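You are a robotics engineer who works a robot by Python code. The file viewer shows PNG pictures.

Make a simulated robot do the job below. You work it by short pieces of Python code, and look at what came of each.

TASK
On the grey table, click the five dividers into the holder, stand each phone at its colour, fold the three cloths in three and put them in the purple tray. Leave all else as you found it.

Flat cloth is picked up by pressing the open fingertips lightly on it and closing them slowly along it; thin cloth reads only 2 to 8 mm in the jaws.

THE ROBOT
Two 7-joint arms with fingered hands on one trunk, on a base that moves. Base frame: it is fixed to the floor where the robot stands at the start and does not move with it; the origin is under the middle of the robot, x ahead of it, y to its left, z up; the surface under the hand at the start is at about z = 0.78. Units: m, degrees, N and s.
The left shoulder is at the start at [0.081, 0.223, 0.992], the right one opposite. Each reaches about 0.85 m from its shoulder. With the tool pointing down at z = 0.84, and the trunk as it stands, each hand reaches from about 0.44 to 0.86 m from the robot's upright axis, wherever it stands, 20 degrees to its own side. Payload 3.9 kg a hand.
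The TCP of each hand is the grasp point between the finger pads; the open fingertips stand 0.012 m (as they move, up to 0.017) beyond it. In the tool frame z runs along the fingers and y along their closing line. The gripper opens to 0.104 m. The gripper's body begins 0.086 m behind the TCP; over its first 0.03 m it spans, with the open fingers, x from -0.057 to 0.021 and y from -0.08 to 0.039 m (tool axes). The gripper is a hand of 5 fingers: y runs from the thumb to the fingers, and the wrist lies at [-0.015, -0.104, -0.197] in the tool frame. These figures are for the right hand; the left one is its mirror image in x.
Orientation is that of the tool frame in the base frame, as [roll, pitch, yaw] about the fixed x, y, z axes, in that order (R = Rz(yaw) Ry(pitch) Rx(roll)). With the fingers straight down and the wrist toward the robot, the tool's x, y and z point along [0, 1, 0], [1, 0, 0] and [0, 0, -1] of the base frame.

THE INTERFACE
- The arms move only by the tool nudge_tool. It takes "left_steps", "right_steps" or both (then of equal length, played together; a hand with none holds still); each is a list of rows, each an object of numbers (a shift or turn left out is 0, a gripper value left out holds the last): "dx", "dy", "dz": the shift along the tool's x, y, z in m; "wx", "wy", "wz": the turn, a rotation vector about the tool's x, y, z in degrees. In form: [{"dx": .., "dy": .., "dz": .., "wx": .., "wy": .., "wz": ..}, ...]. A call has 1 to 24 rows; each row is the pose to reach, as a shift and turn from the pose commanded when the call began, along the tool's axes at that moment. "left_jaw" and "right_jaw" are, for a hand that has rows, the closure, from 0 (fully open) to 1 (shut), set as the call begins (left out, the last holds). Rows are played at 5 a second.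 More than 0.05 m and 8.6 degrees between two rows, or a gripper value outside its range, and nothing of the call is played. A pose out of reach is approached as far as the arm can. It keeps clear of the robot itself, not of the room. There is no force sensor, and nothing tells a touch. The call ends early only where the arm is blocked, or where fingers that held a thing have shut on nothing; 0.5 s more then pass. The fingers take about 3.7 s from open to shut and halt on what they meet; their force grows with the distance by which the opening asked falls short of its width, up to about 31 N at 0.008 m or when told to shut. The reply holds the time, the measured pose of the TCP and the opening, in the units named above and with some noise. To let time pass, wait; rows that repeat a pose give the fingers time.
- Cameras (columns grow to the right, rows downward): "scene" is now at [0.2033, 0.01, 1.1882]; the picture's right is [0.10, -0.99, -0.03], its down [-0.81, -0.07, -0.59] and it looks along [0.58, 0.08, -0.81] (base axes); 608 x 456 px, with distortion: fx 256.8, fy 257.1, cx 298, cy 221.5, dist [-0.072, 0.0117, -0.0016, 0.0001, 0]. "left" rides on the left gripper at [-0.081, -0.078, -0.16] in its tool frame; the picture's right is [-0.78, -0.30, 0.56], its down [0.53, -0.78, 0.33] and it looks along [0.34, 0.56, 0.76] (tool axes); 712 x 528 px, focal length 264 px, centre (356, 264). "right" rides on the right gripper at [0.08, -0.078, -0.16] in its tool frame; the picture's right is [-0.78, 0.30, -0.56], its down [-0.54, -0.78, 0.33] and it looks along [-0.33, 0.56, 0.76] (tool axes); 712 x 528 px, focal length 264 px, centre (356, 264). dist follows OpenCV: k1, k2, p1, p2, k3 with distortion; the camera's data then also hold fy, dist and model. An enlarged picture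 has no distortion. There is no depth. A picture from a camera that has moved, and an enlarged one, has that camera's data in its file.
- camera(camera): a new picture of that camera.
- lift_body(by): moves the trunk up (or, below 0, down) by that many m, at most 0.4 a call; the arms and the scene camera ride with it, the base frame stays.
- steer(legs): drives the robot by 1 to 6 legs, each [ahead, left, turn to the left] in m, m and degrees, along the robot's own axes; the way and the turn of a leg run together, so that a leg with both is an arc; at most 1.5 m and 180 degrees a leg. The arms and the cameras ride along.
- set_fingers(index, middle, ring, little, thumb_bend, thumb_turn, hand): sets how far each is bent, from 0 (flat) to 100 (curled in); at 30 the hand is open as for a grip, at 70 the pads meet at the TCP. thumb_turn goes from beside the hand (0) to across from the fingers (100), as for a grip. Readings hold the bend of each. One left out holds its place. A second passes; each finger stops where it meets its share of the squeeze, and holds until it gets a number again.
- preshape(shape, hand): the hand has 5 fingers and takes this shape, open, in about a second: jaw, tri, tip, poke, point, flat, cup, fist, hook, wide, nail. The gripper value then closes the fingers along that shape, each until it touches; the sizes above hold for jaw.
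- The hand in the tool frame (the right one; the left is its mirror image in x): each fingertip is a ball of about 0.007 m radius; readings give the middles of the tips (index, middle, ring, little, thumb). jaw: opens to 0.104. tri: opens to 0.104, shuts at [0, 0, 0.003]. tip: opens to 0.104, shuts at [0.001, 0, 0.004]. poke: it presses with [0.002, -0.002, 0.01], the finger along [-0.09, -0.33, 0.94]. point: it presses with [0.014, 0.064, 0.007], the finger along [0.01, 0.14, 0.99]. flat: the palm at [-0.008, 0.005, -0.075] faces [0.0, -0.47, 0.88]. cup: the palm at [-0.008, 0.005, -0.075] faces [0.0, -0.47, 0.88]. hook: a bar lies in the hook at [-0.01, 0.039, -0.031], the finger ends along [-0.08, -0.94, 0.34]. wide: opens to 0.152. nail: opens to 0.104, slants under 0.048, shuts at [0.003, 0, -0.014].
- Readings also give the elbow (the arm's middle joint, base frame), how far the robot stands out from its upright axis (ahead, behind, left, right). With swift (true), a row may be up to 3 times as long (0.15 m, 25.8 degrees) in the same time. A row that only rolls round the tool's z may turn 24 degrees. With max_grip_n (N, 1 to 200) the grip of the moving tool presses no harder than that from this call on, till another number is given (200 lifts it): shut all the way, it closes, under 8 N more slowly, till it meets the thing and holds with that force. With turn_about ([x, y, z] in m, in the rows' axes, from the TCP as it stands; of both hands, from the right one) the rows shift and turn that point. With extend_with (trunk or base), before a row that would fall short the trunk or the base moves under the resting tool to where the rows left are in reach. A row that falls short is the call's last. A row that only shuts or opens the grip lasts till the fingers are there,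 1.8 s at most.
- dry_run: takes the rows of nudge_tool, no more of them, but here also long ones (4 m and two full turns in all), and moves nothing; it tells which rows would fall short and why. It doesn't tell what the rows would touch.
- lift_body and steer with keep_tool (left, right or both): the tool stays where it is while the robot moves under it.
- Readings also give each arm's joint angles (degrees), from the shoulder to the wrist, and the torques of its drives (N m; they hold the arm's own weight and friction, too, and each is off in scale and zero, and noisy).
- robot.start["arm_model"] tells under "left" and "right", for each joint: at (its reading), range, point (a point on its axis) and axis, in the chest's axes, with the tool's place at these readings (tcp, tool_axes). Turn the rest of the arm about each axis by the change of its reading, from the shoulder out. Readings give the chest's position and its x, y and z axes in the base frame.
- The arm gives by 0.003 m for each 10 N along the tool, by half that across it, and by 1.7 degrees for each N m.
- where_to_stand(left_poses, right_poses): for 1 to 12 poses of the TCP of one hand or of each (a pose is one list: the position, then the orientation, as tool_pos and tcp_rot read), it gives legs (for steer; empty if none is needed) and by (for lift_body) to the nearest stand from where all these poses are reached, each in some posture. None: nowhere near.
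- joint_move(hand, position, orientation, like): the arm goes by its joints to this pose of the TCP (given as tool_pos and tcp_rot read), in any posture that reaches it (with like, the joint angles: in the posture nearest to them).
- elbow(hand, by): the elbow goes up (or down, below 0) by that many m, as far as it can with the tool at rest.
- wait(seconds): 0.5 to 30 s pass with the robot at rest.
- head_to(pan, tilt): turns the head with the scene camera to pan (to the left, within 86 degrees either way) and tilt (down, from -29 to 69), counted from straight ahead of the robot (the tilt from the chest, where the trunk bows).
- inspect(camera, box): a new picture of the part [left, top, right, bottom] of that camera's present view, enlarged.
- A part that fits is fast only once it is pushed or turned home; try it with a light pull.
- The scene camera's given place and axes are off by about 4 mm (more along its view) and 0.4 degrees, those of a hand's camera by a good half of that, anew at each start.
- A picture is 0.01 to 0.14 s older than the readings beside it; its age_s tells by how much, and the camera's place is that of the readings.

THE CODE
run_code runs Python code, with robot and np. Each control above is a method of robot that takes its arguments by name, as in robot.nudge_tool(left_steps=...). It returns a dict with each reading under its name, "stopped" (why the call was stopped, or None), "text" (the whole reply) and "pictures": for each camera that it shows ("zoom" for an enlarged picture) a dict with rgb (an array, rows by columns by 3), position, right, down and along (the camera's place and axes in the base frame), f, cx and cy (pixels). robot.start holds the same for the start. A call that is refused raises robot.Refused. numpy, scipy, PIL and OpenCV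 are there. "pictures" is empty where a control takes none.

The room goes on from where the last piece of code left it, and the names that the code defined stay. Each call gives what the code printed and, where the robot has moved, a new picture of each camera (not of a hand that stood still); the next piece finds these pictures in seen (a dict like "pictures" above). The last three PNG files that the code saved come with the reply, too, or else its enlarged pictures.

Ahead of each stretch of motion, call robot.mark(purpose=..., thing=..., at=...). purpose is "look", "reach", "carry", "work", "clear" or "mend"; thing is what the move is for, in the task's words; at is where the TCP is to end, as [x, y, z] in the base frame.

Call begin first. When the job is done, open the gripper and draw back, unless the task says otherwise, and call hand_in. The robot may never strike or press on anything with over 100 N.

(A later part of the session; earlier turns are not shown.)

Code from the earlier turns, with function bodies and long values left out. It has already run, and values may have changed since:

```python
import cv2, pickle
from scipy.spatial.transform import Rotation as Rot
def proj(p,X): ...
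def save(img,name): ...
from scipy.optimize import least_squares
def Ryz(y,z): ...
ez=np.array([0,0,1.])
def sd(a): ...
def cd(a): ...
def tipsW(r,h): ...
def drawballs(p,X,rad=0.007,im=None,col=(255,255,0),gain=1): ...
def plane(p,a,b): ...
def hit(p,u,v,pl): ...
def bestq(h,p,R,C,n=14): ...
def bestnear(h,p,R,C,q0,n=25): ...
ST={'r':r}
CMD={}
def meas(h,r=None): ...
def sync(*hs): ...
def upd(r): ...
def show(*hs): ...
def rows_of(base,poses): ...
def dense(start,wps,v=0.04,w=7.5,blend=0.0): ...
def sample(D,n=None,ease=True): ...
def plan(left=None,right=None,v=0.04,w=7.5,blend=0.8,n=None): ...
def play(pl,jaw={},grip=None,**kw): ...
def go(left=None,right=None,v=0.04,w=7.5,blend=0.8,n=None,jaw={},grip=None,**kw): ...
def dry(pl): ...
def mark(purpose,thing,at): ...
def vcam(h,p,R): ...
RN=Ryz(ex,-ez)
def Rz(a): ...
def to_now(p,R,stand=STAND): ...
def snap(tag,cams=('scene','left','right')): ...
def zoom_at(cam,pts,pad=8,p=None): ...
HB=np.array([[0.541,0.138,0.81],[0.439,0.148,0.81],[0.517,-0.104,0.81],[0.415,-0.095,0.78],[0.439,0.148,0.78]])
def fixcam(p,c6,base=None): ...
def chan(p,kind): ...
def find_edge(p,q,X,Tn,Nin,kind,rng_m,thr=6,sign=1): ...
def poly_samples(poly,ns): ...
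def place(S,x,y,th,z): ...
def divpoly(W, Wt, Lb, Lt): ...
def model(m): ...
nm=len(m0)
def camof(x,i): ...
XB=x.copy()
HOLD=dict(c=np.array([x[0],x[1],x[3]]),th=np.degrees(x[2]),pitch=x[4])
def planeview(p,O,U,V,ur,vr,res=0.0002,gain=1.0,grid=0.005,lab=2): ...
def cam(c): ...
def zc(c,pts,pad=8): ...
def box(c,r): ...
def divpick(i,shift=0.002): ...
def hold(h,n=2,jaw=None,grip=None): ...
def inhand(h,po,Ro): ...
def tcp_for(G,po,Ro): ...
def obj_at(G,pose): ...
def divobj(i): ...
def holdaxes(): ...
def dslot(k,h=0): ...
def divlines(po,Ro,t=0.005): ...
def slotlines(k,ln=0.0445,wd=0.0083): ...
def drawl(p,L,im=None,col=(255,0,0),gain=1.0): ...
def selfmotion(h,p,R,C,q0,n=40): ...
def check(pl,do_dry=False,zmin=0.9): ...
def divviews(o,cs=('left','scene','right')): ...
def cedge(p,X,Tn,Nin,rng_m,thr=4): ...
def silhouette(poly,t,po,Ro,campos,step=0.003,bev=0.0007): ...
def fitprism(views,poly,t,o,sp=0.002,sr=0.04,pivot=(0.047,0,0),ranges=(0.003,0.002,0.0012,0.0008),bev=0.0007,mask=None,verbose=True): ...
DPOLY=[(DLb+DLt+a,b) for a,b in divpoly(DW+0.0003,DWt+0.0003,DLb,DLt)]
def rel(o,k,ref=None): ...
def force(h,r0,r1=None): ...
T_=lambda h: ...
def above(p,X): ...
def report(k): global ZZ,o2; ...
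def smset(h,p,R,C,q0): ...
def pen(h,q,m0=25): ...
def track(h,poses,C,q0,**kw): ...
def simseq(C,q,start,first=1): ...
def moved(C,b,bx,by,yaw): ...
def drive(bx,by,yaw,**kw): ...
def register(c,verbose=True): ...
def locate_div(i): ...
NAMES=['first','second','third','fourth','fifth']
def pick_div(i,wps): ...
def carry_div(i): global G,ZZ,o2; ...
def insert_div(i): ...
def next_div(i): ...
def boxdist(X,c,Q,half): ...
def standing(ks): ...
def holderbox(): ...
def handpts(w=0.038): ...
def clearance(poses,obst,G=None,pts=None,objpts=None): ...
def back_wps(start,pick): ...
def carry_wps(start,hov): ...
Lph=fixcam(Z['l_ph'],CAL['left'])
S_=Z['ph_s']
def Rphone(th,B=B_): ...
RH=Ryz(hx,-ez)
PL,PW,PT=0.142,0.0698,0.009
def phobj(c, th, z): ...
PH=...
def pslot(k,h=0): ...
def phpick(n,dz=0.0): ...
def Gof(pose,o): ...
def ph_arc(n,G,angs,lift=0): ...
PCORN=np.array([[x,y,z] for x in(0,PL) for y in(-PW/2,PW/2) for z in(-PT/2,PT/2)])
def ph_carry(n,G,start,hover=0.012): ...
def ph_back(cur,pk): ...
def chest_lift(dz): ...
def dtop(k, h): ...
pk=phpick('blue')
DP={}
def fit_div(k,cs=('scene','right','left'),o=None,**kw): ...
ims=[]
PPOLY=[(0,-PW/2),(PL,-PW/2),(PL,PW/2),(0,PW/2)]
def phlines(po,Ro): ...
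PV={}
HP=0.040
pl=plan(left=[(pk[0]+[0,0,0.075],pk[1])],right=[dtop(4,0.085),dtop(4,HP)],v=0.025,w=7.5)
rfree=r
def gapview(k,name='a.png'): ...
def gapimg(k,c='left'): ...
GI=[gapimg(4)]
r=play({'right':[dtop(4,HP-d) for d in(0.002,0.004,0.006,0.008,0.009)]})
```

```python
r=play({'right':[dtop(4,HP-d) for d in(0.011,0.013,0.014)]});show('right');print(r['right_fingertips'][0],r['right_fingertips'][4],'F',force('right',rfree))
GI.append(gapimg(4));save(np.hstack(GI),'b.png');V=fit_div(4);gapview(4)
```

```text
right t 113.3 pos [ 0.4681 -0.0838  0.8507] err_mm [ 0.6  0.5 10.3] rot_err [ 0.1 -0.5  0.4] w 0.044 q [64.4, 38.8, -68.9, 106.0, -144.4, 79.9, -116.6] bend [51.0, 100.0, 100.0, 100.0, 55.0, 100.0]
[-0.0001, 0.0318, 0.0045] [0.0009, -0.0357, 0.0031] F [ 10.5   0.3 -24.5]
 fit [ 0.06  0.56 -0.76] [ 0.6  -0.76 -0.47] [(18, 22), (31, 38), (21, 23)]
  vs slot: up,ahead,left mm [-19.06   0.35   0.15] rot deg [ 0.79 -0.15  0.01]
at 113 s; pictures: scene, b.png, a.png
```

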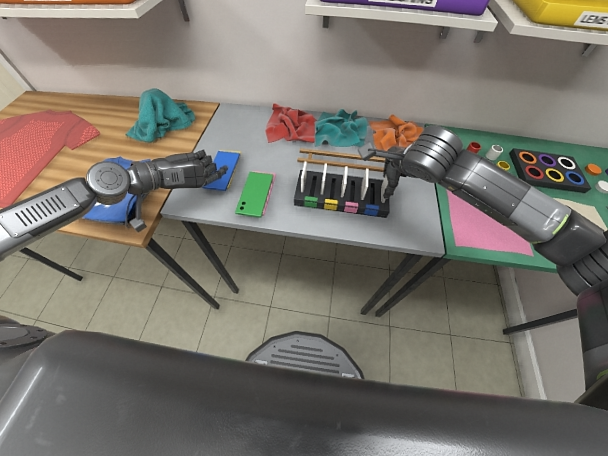

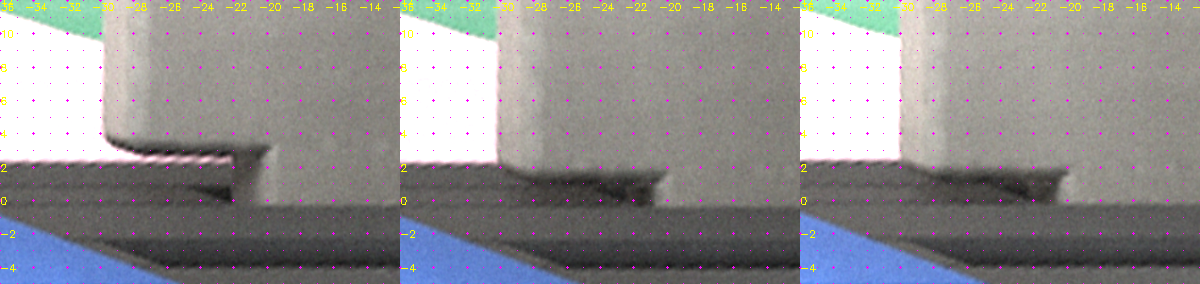

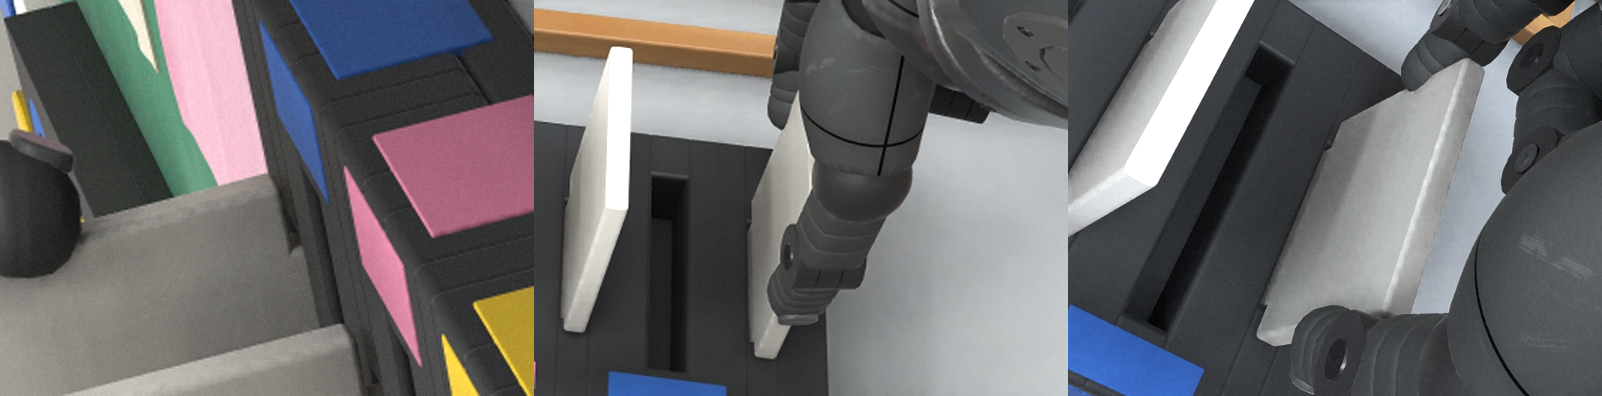

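```python
r=play({'right':[dtop(4,HP-d) for d in(0.016,0.018,0.019)]});show('right');print(r['right_fingertips'][0],r['right_fingertips'][4],'F',force('right',rfree))
GI.append(gapimg(4));save(np.hstack(GI),'b.png');V=fit_div(4);gapview(4)
```

```text
right t 114.0 pos [ 0.4684 -0.0836  0.8497] err_mm [ 0.9  0.7 14.3] rot_err [ 0.1 -0.6  0.4] w 0.044 q [64.2, 38.8, -68.9, 105.8, -144.7, 79.5, -116.6] bend [52.0, 100.0, 100.0, 100.0, 55.0, 100.0]
[-0.0005, 0.0308, 0.003] [0.0009, -0.0357, 0.0031] F [ 12.    1.  -31.8]
 fit [-0.03 -0.52  0.8 ] [-0.81  0.69  0.18] [(16, 19), (34, 40), (26, 26)]
  vs slot: up,ahead,left mm [-19.1   -0.23   1.13] rot deg [-0.01  0.53  0.2 ]
at 114 s; pictures: scene, b.png, a.png
```

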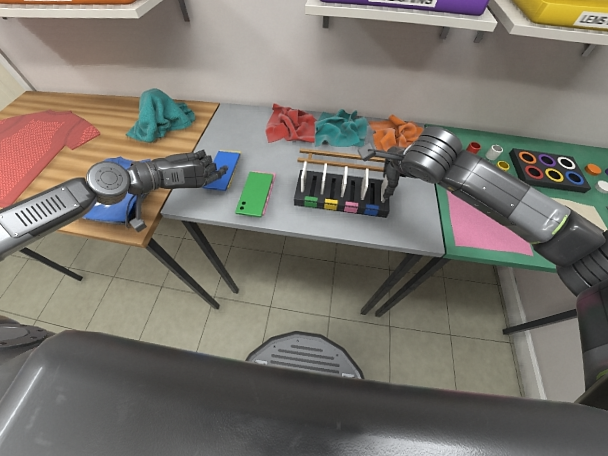

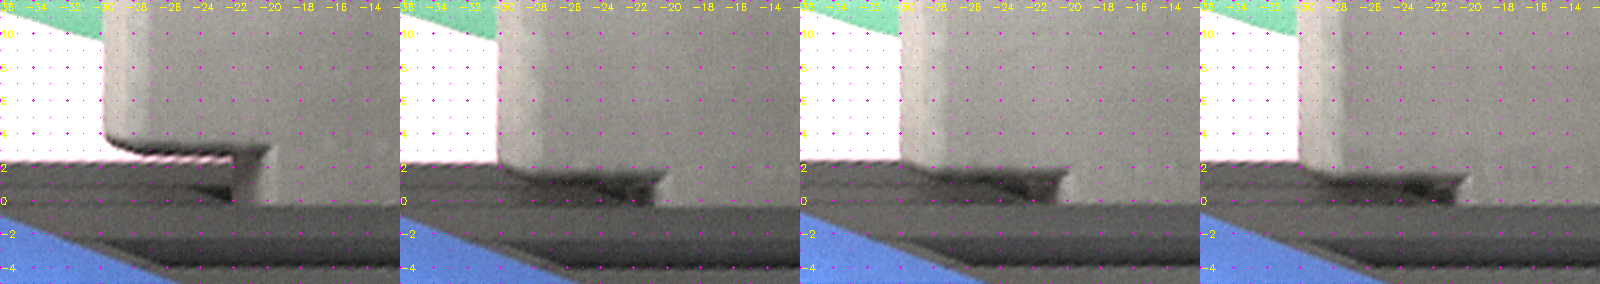

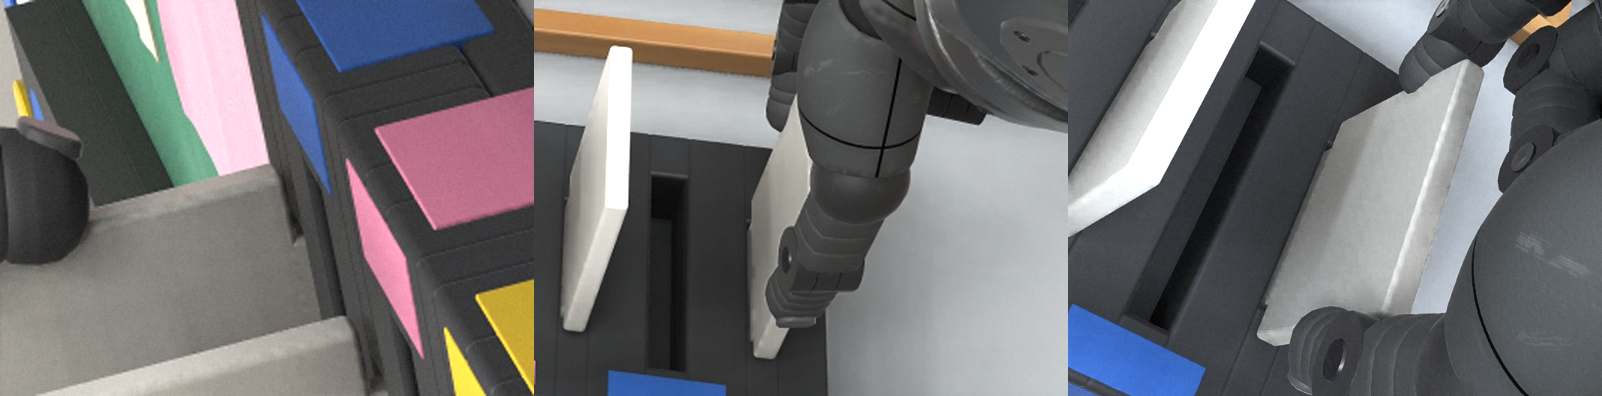

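```python
play({'right':[dtop(4,HP-d) for d in(0.012,0.006,0.003)]});show('right');r0=ST['r']
r=play({'right':[dtop(4,HP+d) for d in(-0.003,-0.001,0.001,0.003)]},{'right':1.0},grip=3);show('right');print(r['right_fingertips'][0],r['right_fingertips'][4],'F',force('right',r0))
GI.append(gapimg(4));save(np.hstack(GI[-3:]),'b.png');V=fit_div(4);gapview(4)
```

```text
right t 115.0 pos [ 0.4684 -0.0839  0.8517] err_mm [0.9 0.4 0.3] rot_err [-0.1 -0.2  0.4] w 0.0437 q [64.8, 38.8, -69.0, 106.3, -144.1, 80.5, -116.6] bend [52.0, 100.0, 100.0, 100.0, 55.0, 100.0]
right t 116.3 pos [ 0.4692 -0.0839  0.855 ] err_mm [ 1.7  0.4 -2.4] rot_err [-0.1 -0.1  0.4] w 0.0525 q [65.2, 38.8, -68.9, 106.5, -143.7, 80.9, -116.6] bend [50.0, 100.0, 100.0, 100.0, 49.0, 100.0]
[-0.0009, 0.0317, 0.004] [0.0, -0.0358, 0.0028] F [-4.7 -1.6  8.9]
 fit [ 1.36  0.89 -0.34] [ 0.61 -0.37  0.02] [(19, 26), (39, 43), (24, 27)]
  vs slot: up,ahead,left mm [-17.74   0.66   0.68] rot deg [0.59 0.16 0.22]
at 116 s; pictures: scene, right, left, b.png, a.png
```

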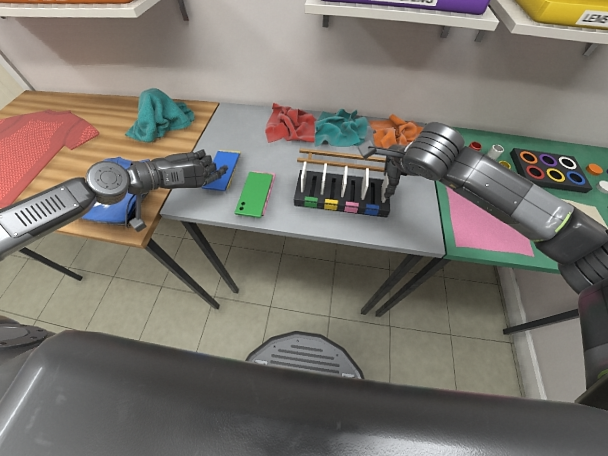

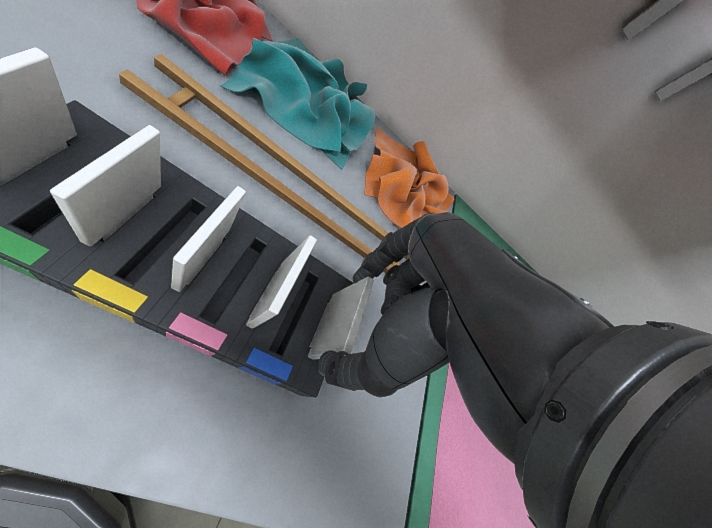

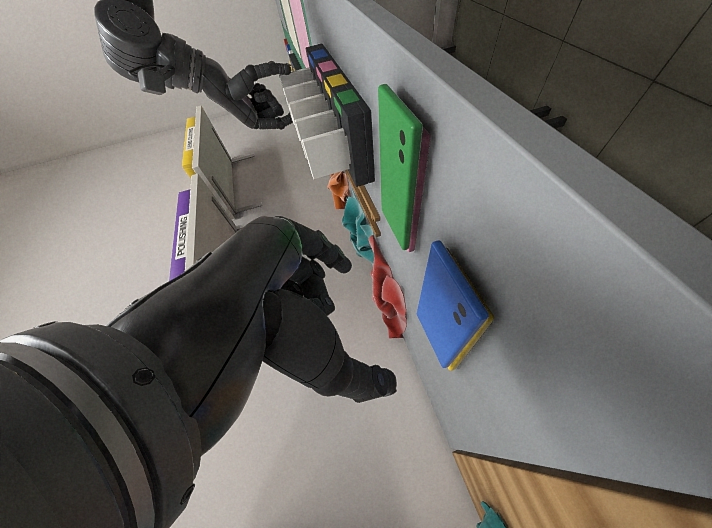

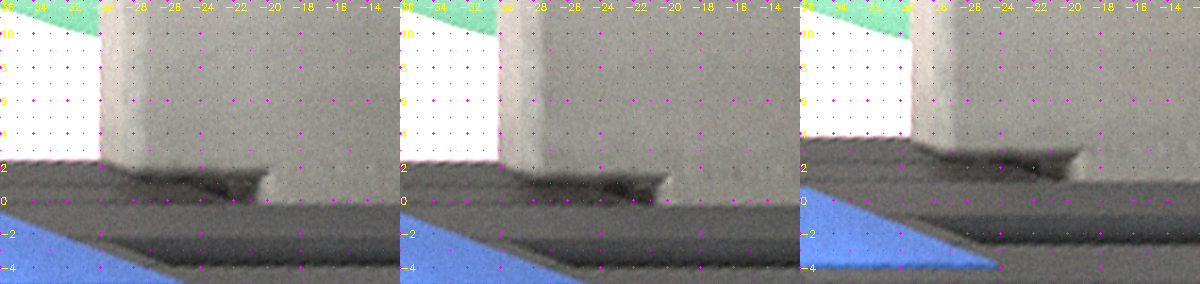

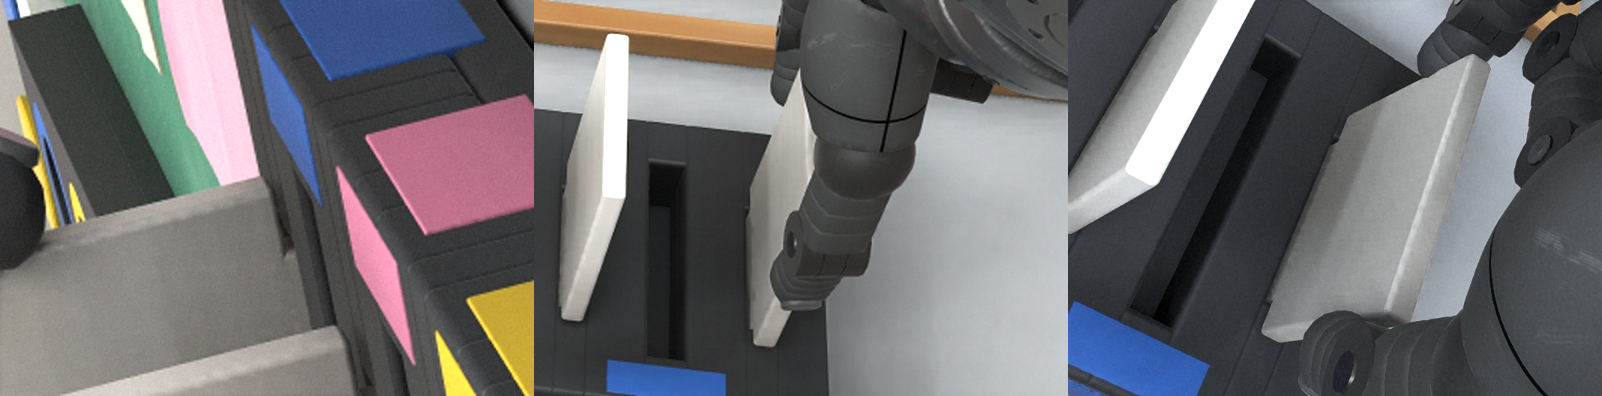

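```python
def press_div(k,prev,depth=0.018):
    nmx=NAMES[4-k]+' divider'
    mark('clear',NAMES[4-prev]+' divider',dtop(prev,HP-0.002)[0])
    play({'right':[dtop(prev,HP-0.001),dtop(prev,HP-0.002),dtop(prev,HP-0.002)]},{'right':0.29})
    mark('reach',nmx,dtop(k,HP)[0])
    off=-0.001*holdaxes()[0]
    P_=lambda d:(dtop(k,HP+d)[0]+off,RH)
    r=go(right=[P_(0)],v=0.018)
    if r['stopped']: return
    g=[gapimg(k)]
    play({'right':[P_(0)]*3},{'right':1.0},grip=200);r0=ST['r'];show('right')
    if not 0.040<r0['right_gripper_width']<0.056: return
    mark('work',nmx,P_(-0.003)[0])
    r=play({'right':[P_(-depth*u) for u in(0.17,0.39,0.61,0.83,1,1)]});show('right');print('F',force('right',r0));g.append(gapimg(k))
    if r['stopped']: return
    play({'right':[P_(-d) for d in(0.011,0.005,0.0025)]});r0=ST['r']
    r=play({'right':[P_(d) for d in(-0.0025,-0.0005,0.0015)]},{'right':1.0},grip=2.5);show('right');print('F',force('right',r0));g.append(gapimg(k))
    save(np.hstack(g),'b.png');return g
g=press_div(3,4)
```

```text
right t 121.4 pos [ 0.473  -0.0328  0.8538] err_mm [ 1.3 -0.2 -0.6] rot_err [-0.1  0.   0.3] w 0.0437 q [66.6, 30.8, -70.9, 103.5, -146.0, 84.6, -113.1] bend [51.0, 99.0, 100.0, 100.0, 55.0, 100.0]
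right t 122.7 pos [ 0.4734 -0.0319  0.8491] err_mm [ 1.7  0.7 12.7] rot_err [ 0.  -0.6  0.3] w 0.044 q [66.0, 30.7, -71.3, 102.9, -147.0, 83.3, -112.7] bend [51.0, 100.0, 100.0, 100.0, 56.0, 100.0]
F [  4.8   1.9 -26.6]
right t 124.7 pos [ 0.4731 -0.0333  0.8529] err_mm [ 1.4 -0.7 -3. ] rot_err [-0.2  0.   0.3] w 0.0518 q [66.3, 30.7, -70.4, 103.7, -146.2, 85.0, -113.3] bend [51.0, 100.0, 100.0, 100.0, 49.0, 100.0]
F [-0.4  1.1  7.8]
at 125 s; pictures: scene, right, b.png
```

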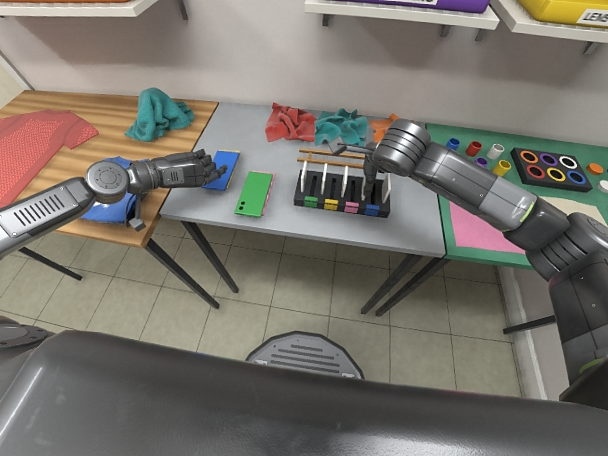

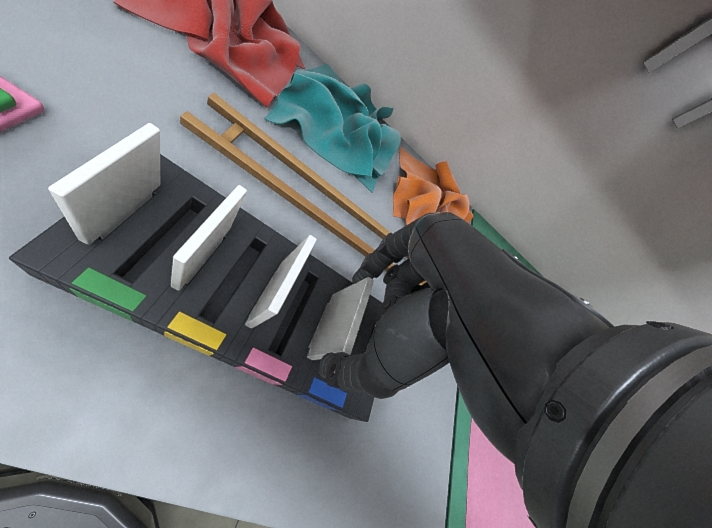

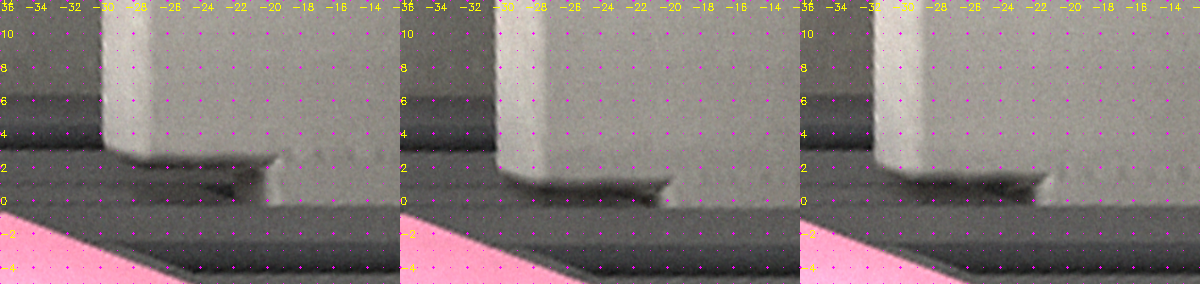

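```python
g=press_div(2,3)
```

```text
right t 129.7 pos [0.4775 0.0174 0.8538] err_mm [ 0.6 -1.7 -0.6] rot_err [-0.2  0.1 -0.1] w 0.0458 q [67.8, 22.5, -72.4, 99.1, -147.9, 87.7, -110.2] bend [50.0, 99.0, 100.0, 100.0, 55.0, 100.0]
right t 131.3 pos [0.4789 0.0207 0.8496] err_mm [ 2.   1.6 13.2] rot_err [ 0.3 -0.8  0.1] w 0.0459 q [67.3, 22.4, -72.9, 98.7, -149.1, 86.2, -109.7] bend [49.0, 100.0, 100.0, 100.0, 55.0, 100.0]
F [  4.7  -0.1 -28.5]
right t 133.4 pos [0.4782 0.0187 0.8531] err_mm [ 1.3 -0.4 -2.8] rot_err [-0.  -0.   0.4] w 0.0526 q [67.3, 22.5, -71.8, 99.4, -148.4, 87.6, -110.8] bend [48.0, 100.0, 100.0, 100.0, 51.0, 100.0]
F [-0.2 -0.3  3.1]
at 134 s; pictures: scene, right, b.png
```

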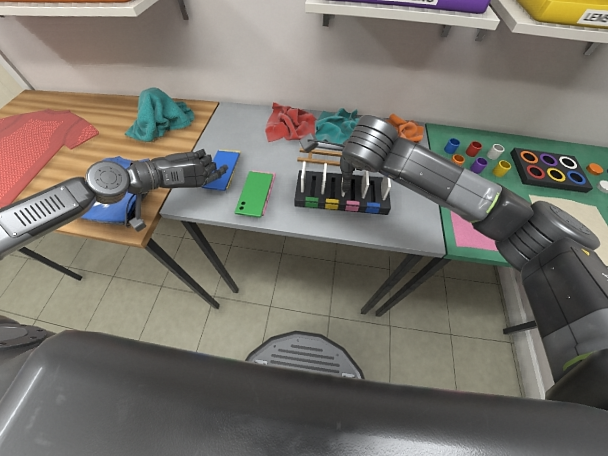

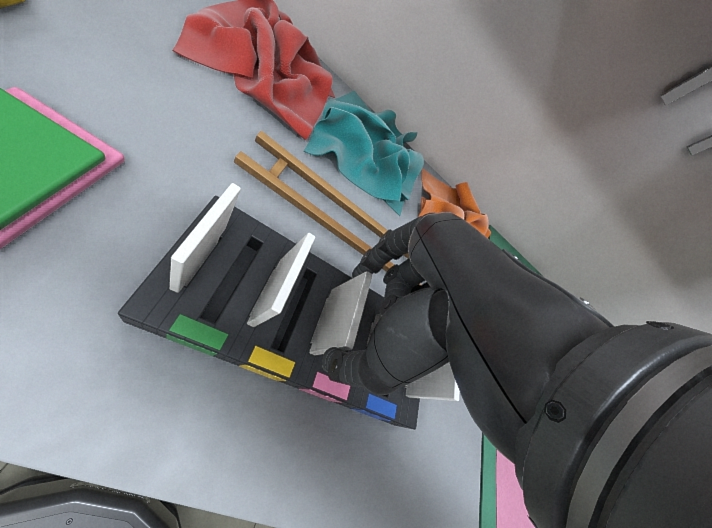

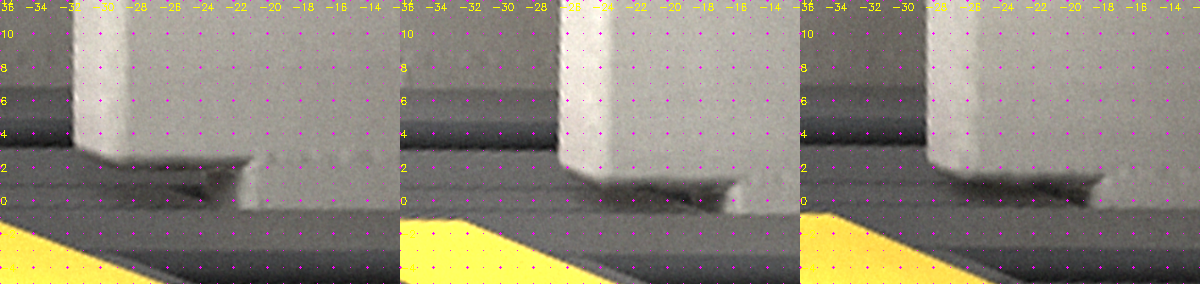

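```python
def fit_holder(cs=('scene','right'),ranges=(0.007,0.003,0.0015)):
    zs=[zc(c,HB,6) for c in cs];m=XB[:nm].copy();x=np.r_[HOLD['c'][:2],np.radians(HOLD['th'])];x0=x.copy()
    def mod(x): m[:3]=x;m[3]=HOLD['c'][2];return [a[:48] for a in model(m)]
    for rg in ranges:
        X,Tn,N=mod(x);ob=[(z,)+find_edge(z,z,X,Tn,N,'chroma',rg,4) for z in zs]
        def res(x):
            X=mod(x)[0];R_=np.concatenate([((proj(z,X[ok])-e[ok])*n[ok]).sum(1)*dep[ok]/z['f'] for z,ok,e,n,dep in ob if ok.any()])/max(rg/6,0.0003)
            return np.r_[np.sign(R_)*np.sqrt(np.log1p(R_**2)),(x-x0)/[0.01,0.01,0.05]]
        s=least_squares(res,x,x_scale=[0.001,0.001,0.01]);x=s.x
    HOLD['c'][:2]=x[:2];HOLD['th']=np.degrees(x[2]);print('holder',HOLD['c'],round(HOLD['th'],2),'moved mm',np.round((x-x0)[:2]*1e3,1),[int(o[1].sum()) for o in ob],np.round(np.median(abs(s.fun[:-3]))*0.3,2))
fit_holder(('scene',));fit_holder(('scene','right'))
def press_div(k,prev,depth=0.018):
    nmx=NAMES[4-k]+' divider';RH=Ryz(holdaxes()[0],-ez)
    p,R=CMD['right'];mark('clear',NAMES[4-prev]+' divider',p)
    play({'right':[(p-[0,0,0.002],R),(p-[0,0,0.003],R),(p-[0,0,0.003],R)]},{'right':0.29})
    fit_holder()
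    mark('reach',nmx,dtop(k,HP)[0])
    off=-0.0005*holdaxes()[0]
    P_=lambda d:(dtop(k,HP+d)[0]+off,RH)
    r=go(right=[P_(0)],v=0.018)
    if r['stopped']: return
    g=[gapimg(k)]
    play({'right':[P_(0)]*3},{'right':1.0},grip=200);r0=ST['r'];show('right')
    if not 0.040<r0['right_gripper_width']<0.056: return
    mark('work',nmx,P_(-0.003)[0])
    r=play({'right':[P_(-depth*u) for u in(0.17,0.39,0.61,0.83,1,1)]});show('right');print('F',force('right',r0));g.append(gapimg(k))
    if r['stopped']: return
    play({'right':[P_(-d) for d in(0.011,0.005,0.0025)]});r0=ST['r']
    r=play({'right':[P_(d) for d in(-0.0025,-0.0005,0.0015)]},{'right':1.0},grip=2.5);show('right');print('F',force('right',r0));g.append(gapimg(k))
    save(np.hstack(g),'b.png');return g
g=press_div(1,2)
```

```text
holder [0.4811 0.0198 0.8111] -2.79 moved mm [3.1 0.7] [48] 0.03
holder [0.4811 0.0197 0.8111] -2.8 moved mm [ 0. -0.] [48, 45] 0.04
holder [0.4811 0.0198 0.8111] -2.8 moved mm [-0.  0.] [48, 34] 0.03
right t 141.2 pos [0.4838 0.0721 0.8534] err_mm [ 0.7  0.4 -1. ] rot_err [-0.3  0.2  0.2] w 0.0437 q [69.1, 14.5, -73.9, 93.0, -148.4, 87.0, -111.1] bend [49.0, 99.0, 100.0, 100.0, 55.0, 100.0]
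right t 142.5 pos [0.4854 0.0722 0.8492] err_mm [ 2.3  0.5 12.8] rot_err [ 0.1 -0.8  0.1] w 0.0443 q [68.6, 14.6, -74.5, 92.6, -149.7, 85.7, -110.5] bend [50.0, 100.0, 100.0, 100.0, 55.0, 100.0]
F [  3.3   2.  -28.4]
right t 145.4 pos [0.4839 0.0708 0.8535] err_mm [ 0.8 -0.9 -2.4] rot_err [-0.3 -0.2  0.1] w 0.0536 q [68.6, 14.7, -73.5, 93.5, -149.3, 87.4, -111.1] bend [47.0, 100.0, 100.0, 100.0, 52.0, 100.0]
F [0.6 2.1 5.8]
at 146 s; pictures: scene, right, b.png
```

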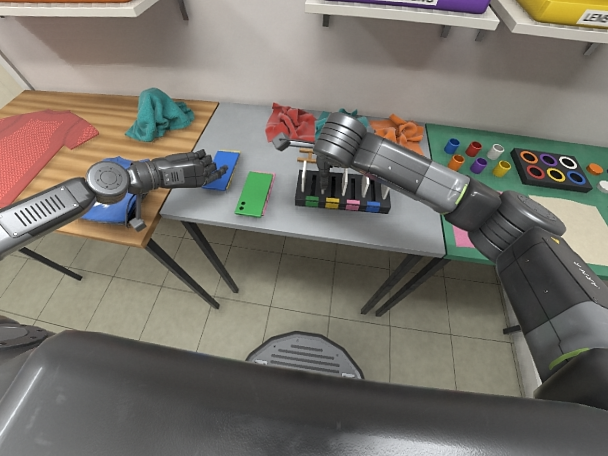

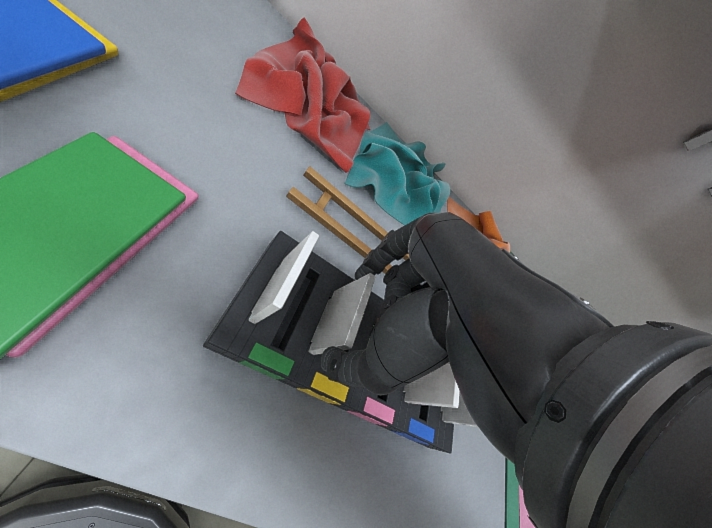

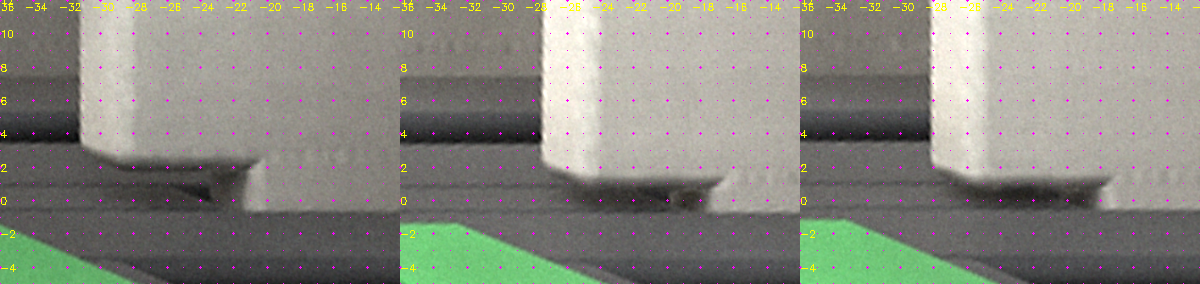

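```python
g=press_div(0,1)
```

```text
holder [0.4844 0.0188 0.8111] -2.79 moved mm [ 3.3 -0.9] [48, 38] 0.05
right t 151.1 pos [0.4896 0.1221 0.8535] err_mm [ 0.7 -0.5 -0.9] rot_err [-0.3  0.1  0.2] w 0.0443 q [74.7, 7.2, -80.8, 85.6, -145.2, 84.7, -105.6] bend [51.0, 100.0, 100.0, 100.0, 55.0, 100.0]
right t 152.3 pos [0.4902 0.1232 0.8489] err_mm [ 1.3  0.6 12.5] rot_err [-0.  -0.5  0.1] w 0.0442 q [75.2, 7.1, -82.7, 84.8, -145.0, 82.9, -104.3] bend [52.0, 100.0, 100.0, 100.0, 55.0, 100.0]
F [  6.    3.3 -28.3]
right t 154.4 pos [0.4902 0.1223 0.8537] err_mm [ 1.3 -0.3 -2.2] rot_err [-0.1  0.   0.2] w 0.0526 q [76.0, 7.4, -82.5, 85.8, -143.9, 83.8, -104.3] bend [51.0, 100.0, 100.0, 100.0, 48.0, 100.0]
F [ 0.1 -0.1  5.9]
at 154 s; pictures: scene, right, b.png
```

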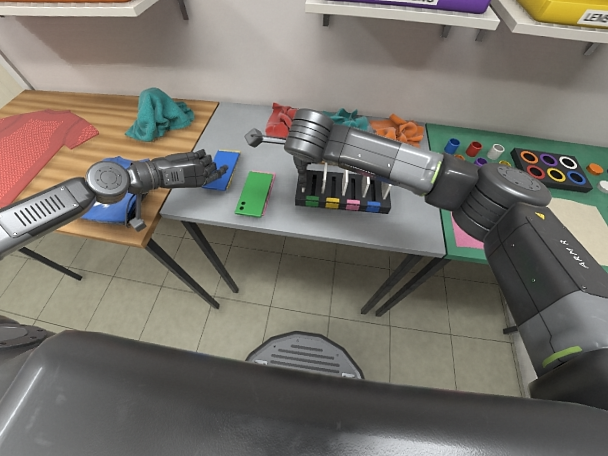

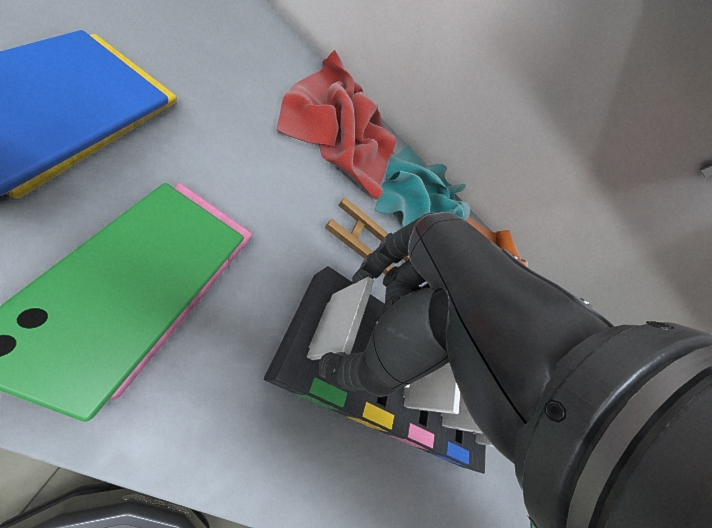

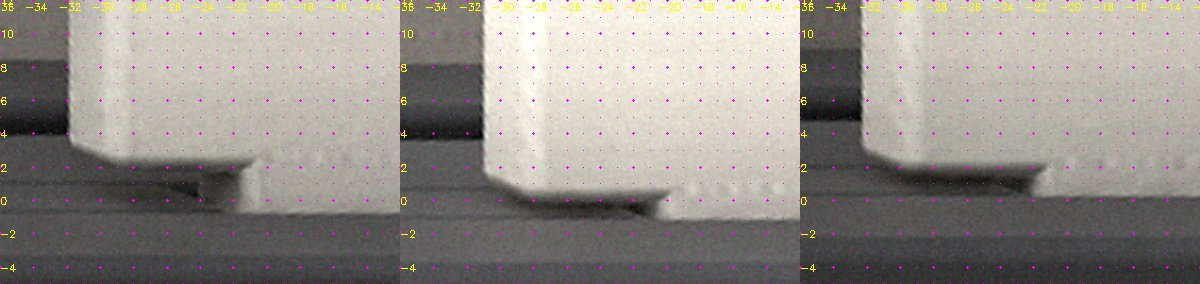

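```python
for n in('green','blue'):
    o=PH[n]['o'];PV[n]+= [zc(c,o[0]+PCORN@o[1].T,8) for c in('right','left')]
PV['green']+=[Lph,S_];PV['blue']+=[S_]
def rect(L,W): return [(0,-W/2),(L,-W/2),(L,W/2),(0,W/2)]
def fit_dims(views,o,d0,bev=0.002):
    x=np.r_[np.zeros(4),d0];sg=np.r_[0.002,0.002,0.002,0.02,0.003,0.002,0.001];x0=x.copy()
    pose=lambda x:(o[0]+o[1]@x[:3],o[1]@Rot.from_rotvec([0,0,x[3]]).as_matrix())
    for rg in(0.003,0.002,0.0012,0.0008):
        po,Ro=pose(x);obs=[];d=x[4:].copy()
        for p in views:
            P,T_,N=silhouette(rect(*d[:2]),d[2],po,Ro,p['position'],bev=bev);ok,e,n,dep=cedge(p,po+P@Ro.T,T_@Ro.T,N@Ro.T,rg);obs.append((p,P[ok]/d,e[ok],n[ok],dep[ok]))
        def raw(x):
            po,Ro=pose(x);return [((proj(p,po+(P*x[4:])@Ro.T)-e)*n).sum(1)*dep/p['f'] for p,P,e,n,dep in obs]
        def res(x):
            R_=np.concatenate(raw(x))/max(rg/4,0.0004);return np.r_[np.sign(R_)*np.sqrt(np.log1p(R_**2)),(x-x0)/sg]
        x=least_squares(res,x,x_scale=sg).x
    po,Ro=pose(x);print(x[4:],po+Ro[:,0]*x[4]/2,np.degrees(np.arctan2(-Ro[1,0],-Ro[0,0])),[(int((abs(r)<0.0004).sum()),len(r)) for r in raw(x)]);return (po,Ro),x[4:]
for n in('green','blue'):
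    d=PH[n];o=PH[n]['o'];th=np.degrees(np.arctan2(-o[1][1,0],-o[1][0,0]));c=o[0]+o[1][:,0]*PL/2
    PH[n]['o2'],dm=fit_dims(PV[n],phobj(c,th,c[2]),[0.144,0.069,0.009])
```

```text
[0.1451 0.0696 0.0081] [0.4637 0.2519 0.7942] -5.722502763311898 [(120, 127), (97, 124), (72, 119), (136, 138), (97, 138), (119, 135)]
[0.1441 0.069  0.0088] [0.544  0.3623 0.794 ] -5.0966752430341495 [(136, 136), (127, 136), (84, 84), (96, 136), (128, 134)]
at 154 s; pictures: 391_zoom.png, 393_zoom.png, 395_zoom.png
```

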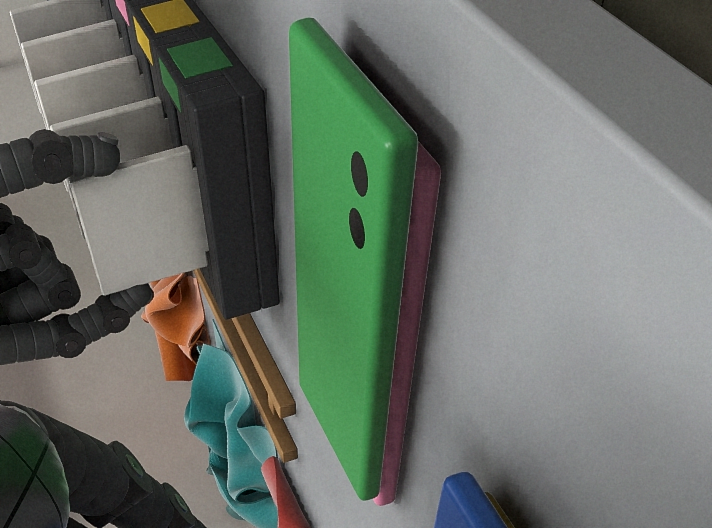

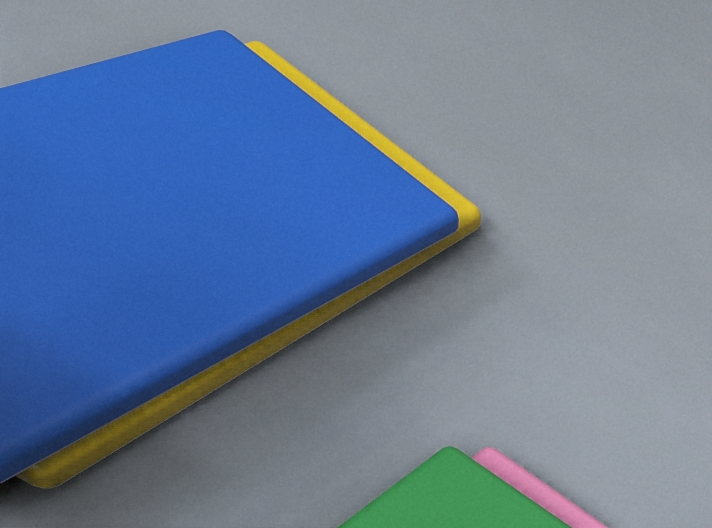

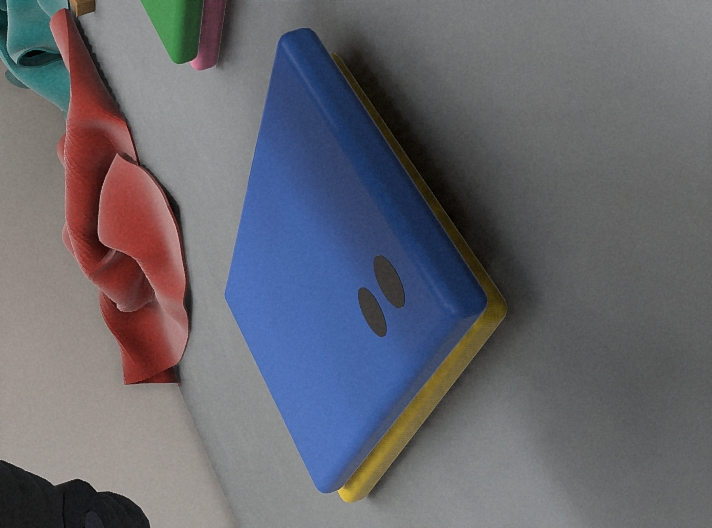

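```python
PL,PW,PT=0.1445,0.0693,0.0086;PD=0.0095;ZT=0.7812
PPOLY=rect(PL,PW);PCORN=np.array([[x,y,z] for x in(0,PL) for y in(-PW/2,PW/2) for z in(-PT/2,PT/2)])
PH['green'].update(c=[0.4637,0.2519],th=-5.72,z=0.7941);PH['blue'].update(c=[0.544,0.3623],th=-5.1,z=0.7941)
p,R=CMD['right'];mark('clear','fifth divider',[0.42,-0.19,0.95])
play({'right':[(p-[0,0,0.002],R),(p-[0,0,0.003],R),(p-[0,0,0.003],R)]},{'right':0.29})
pk=phpick('blue',0.0008)
RW=(np.array([0.42,-0.19,0.95]),Rz(35)@RN)
pl=plan(left=[(pk[0]+[0,0,0.02],pk[1]),pk],right=[(p+[0,0,0.045],R),RW],v=0.035)
print('left cam at pick',vcam('left',*pk)['position'])
if check(pl,True):
    mark('reach','blue phone',pk[0]);r=play(pl);show();print(r['left_elbow'])
    fit_holder()
    for c,n in(('left','a'),('scene','b')):
        z=zc(c,box(pk[0],0.04),4);save(drawballs(z,tipsW(ST['r'],'left')[[0,4]],gain=1.2),n+'.png')
```

```text
left cam at pick [0.3071 0.4618 0.8032]
left 13 rows; elbow z min 0.997 end [0.0622 0.6106 0.9969] margin min 31 ok True q [  15.   66.  -35.  101.  125.  -17. -141.]
right 13 rows; elbow z min 1.058 end [ 0.087  -0.4265  1.1392] margin min 3 ok True q [  94.   67.  -88.  109.  -96.   55. -169.]
dry 13 rows: every row is in reach
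left fingertips at the last pose, as now bent (base frame): [[0.478, 0.321, 0.794], [0.443, 0.375, 0.826], [0.443, 0.378, 0.845], [0.443, 0.379, 0.857], [0.486, 0.416, 0.794]]
right fingertips at the last pose, as now bent (base frame): [[0.459, -0.168, 0.946], [0.421, -0.199, 1.003], [0.427, -0.215, 1.011], [0.433, -0.226, 1.018], [0.382, -0.212, 0.947]]
left t 159.3 pos [0.4793 0.3681 0.7957] err_mm [ 0.7 -0.  -0.8] rot_err [-0.1  0.1  0. ] w 0.0819 q [14.4, 65.6, -34.6, 100.3, 126.1, -17.6, -142.2] bend [38.0, 93.0, 95.0, 96.0, 39.0, 99.0]
right t 159.3 pos [ 0.4211 -0.1897  0.9495] err_mm [ 1.1  0.3 -0.5] rot_err [-0.  -0.1 -0.2] w 0.0782 q [77.5, 65.3, -68.3, 109.9, -100.6, 62.1, -169.5] bend [41.0, 93.0, 95.0, 96.0, 40.0, 100.0]
[0.063, 0.609, 0.999]
holder [0.4844 0.0185 0.8111] -2.72 moved mm [-0.  -0.3] [48, 48] 0.16
at 159 s; pictures: scene, right, left, a.png, b.png
```

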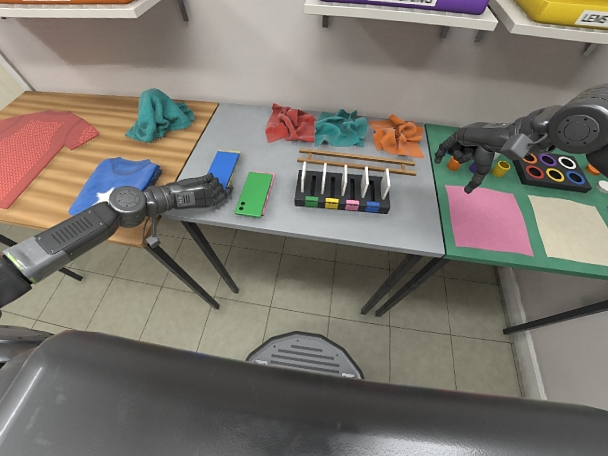

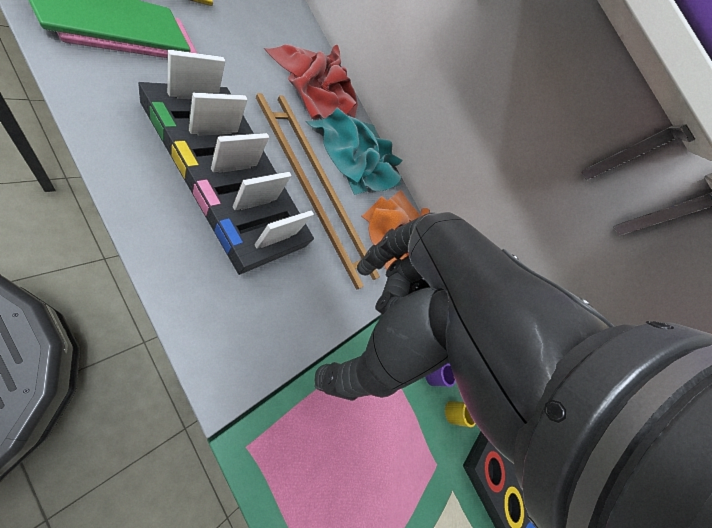

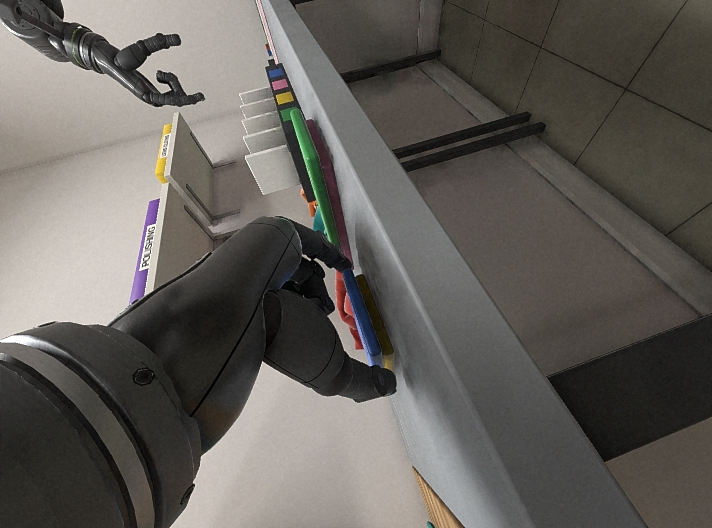

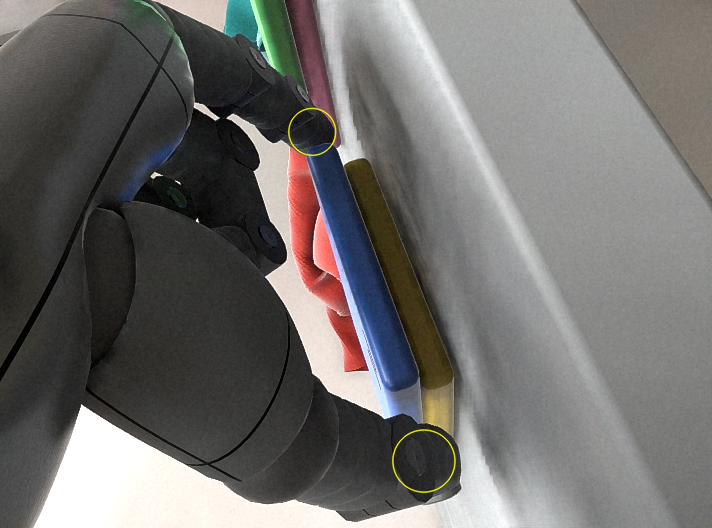

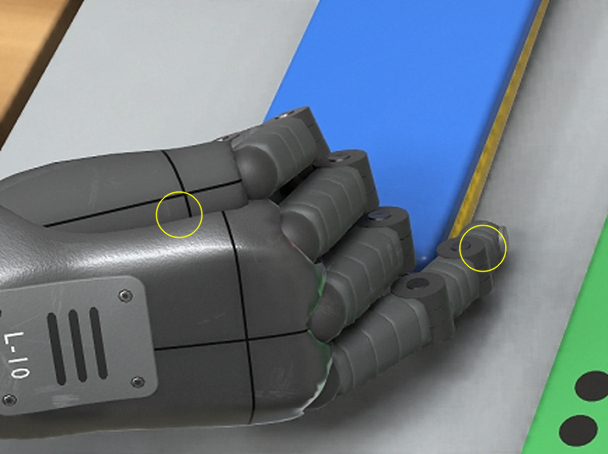

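```python
n='blue';Gp=Gof(pk,phobj(PH[n]['c'],PH[n]['th'],PH[n]['z']))
W=ph_carry(n,Gp,pk);pl=plan(left=W,v=0.025,w=7)
check(pl,True)
print(clearance(pl['left'],standing(range(5))+holderbox(),Gp,handpts(0.042),PCORN))
print([np.round(p,3).tolist() for p,R in W])
play({'left':[pk]*3},{'left':1.0},grip=200);show('left');print(ST['r']['left_fingertips'])
mark('carry','blue phone',tcp_for(Gp,*pslot(3,-0.018))[0])
go(left=W[:2],v=0.012,w=5);show('left');print(ST['r']['left_fingertips'])
def phviews(o,cs=('left','scene','right')): return {c:zc(c,o[0]+PCORN@o[1].T,10) for c in cs}
o=obj_at(Gp,meas('left'));V=phviews(o,('left','scene'))
save(drawl(V['left'],phlines(*o)),'a.png');save(drawl(V['scene'],phlines(*o)),'b.png')
```

```text
left 32 rows; elbow z min 1.007 end [0.3096 0.3406 1.0484] margin min 26 ok True q [ 76.  11. -70.  92.  41. -72.  87.]
dry 32 rows: every row is in reach
left fingertips at the last pose, as now bent (base frame): [[0.528, -0.061, 0.957], [0.479, -0.026, 0.997], [0.477, -0.008, 0.997], [0.476, 0.005, 0.997], [0.433, -0.056, 0.958]]
[167 167 170 172 171 172 172 171 171 171 173 168 161 150 138 118  92  67  43  21  11  11  11  11  10  10  10   8  13  15   9]
[[0.479, 0.368, 0.8], [0.478, 0.366, 0.83], [0.477, 0.352, 0.877], [0.475, 0.319, 0.933], [0.472, 0.282, 0.987], [0.47, 0.26, 1.021], [0.481, -0.057, 1.017], [0.481, -0.057, 0.961]]
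left t 161.2 pos [0.4791 0.3682 0.7956] err_mm [ 0.5  0.1 -0.9] rot_err [0.  0.1 0.1] w 0.0566 q [14.5, 65.6, -34.7, 100.4, 126.0, -17.4, -142.0] bend [45.0, 99.0, 100.0, 100.0, 50.0, 100.0]
[[0.0025, 0.0385, 0.0033], [0.009, -0.004, -0.0558], [0.0236, -0.0071, -0.064], [0.0356, -0.0076, -0.0687], [0.0003, -0.0383, 0.0032]]
left t 162.8 pos [0.4792 0.3666 0.8297] err_mm [ 0.7  0.6 -0.4] rot_err [-0.1 -0.3 -0.1] w 0.0557 q [29.3, 73.7, -50.7, 106.4, 120.2, -8.9, -113.7] bend [44.0, 100.0, 100.0, 100.0, 52.0, 99.0]
[[0.0006, 0.0396, 0.0047], [0.009, -0.0015, -0.0583], [0.0254, -0.0032, -0.0652], [0.0373, -0.0068, -0.0715], [-0.0033, -0.0386, 0.0031]]
at 163 s; pictures: scene, left, a.png, b.png
```

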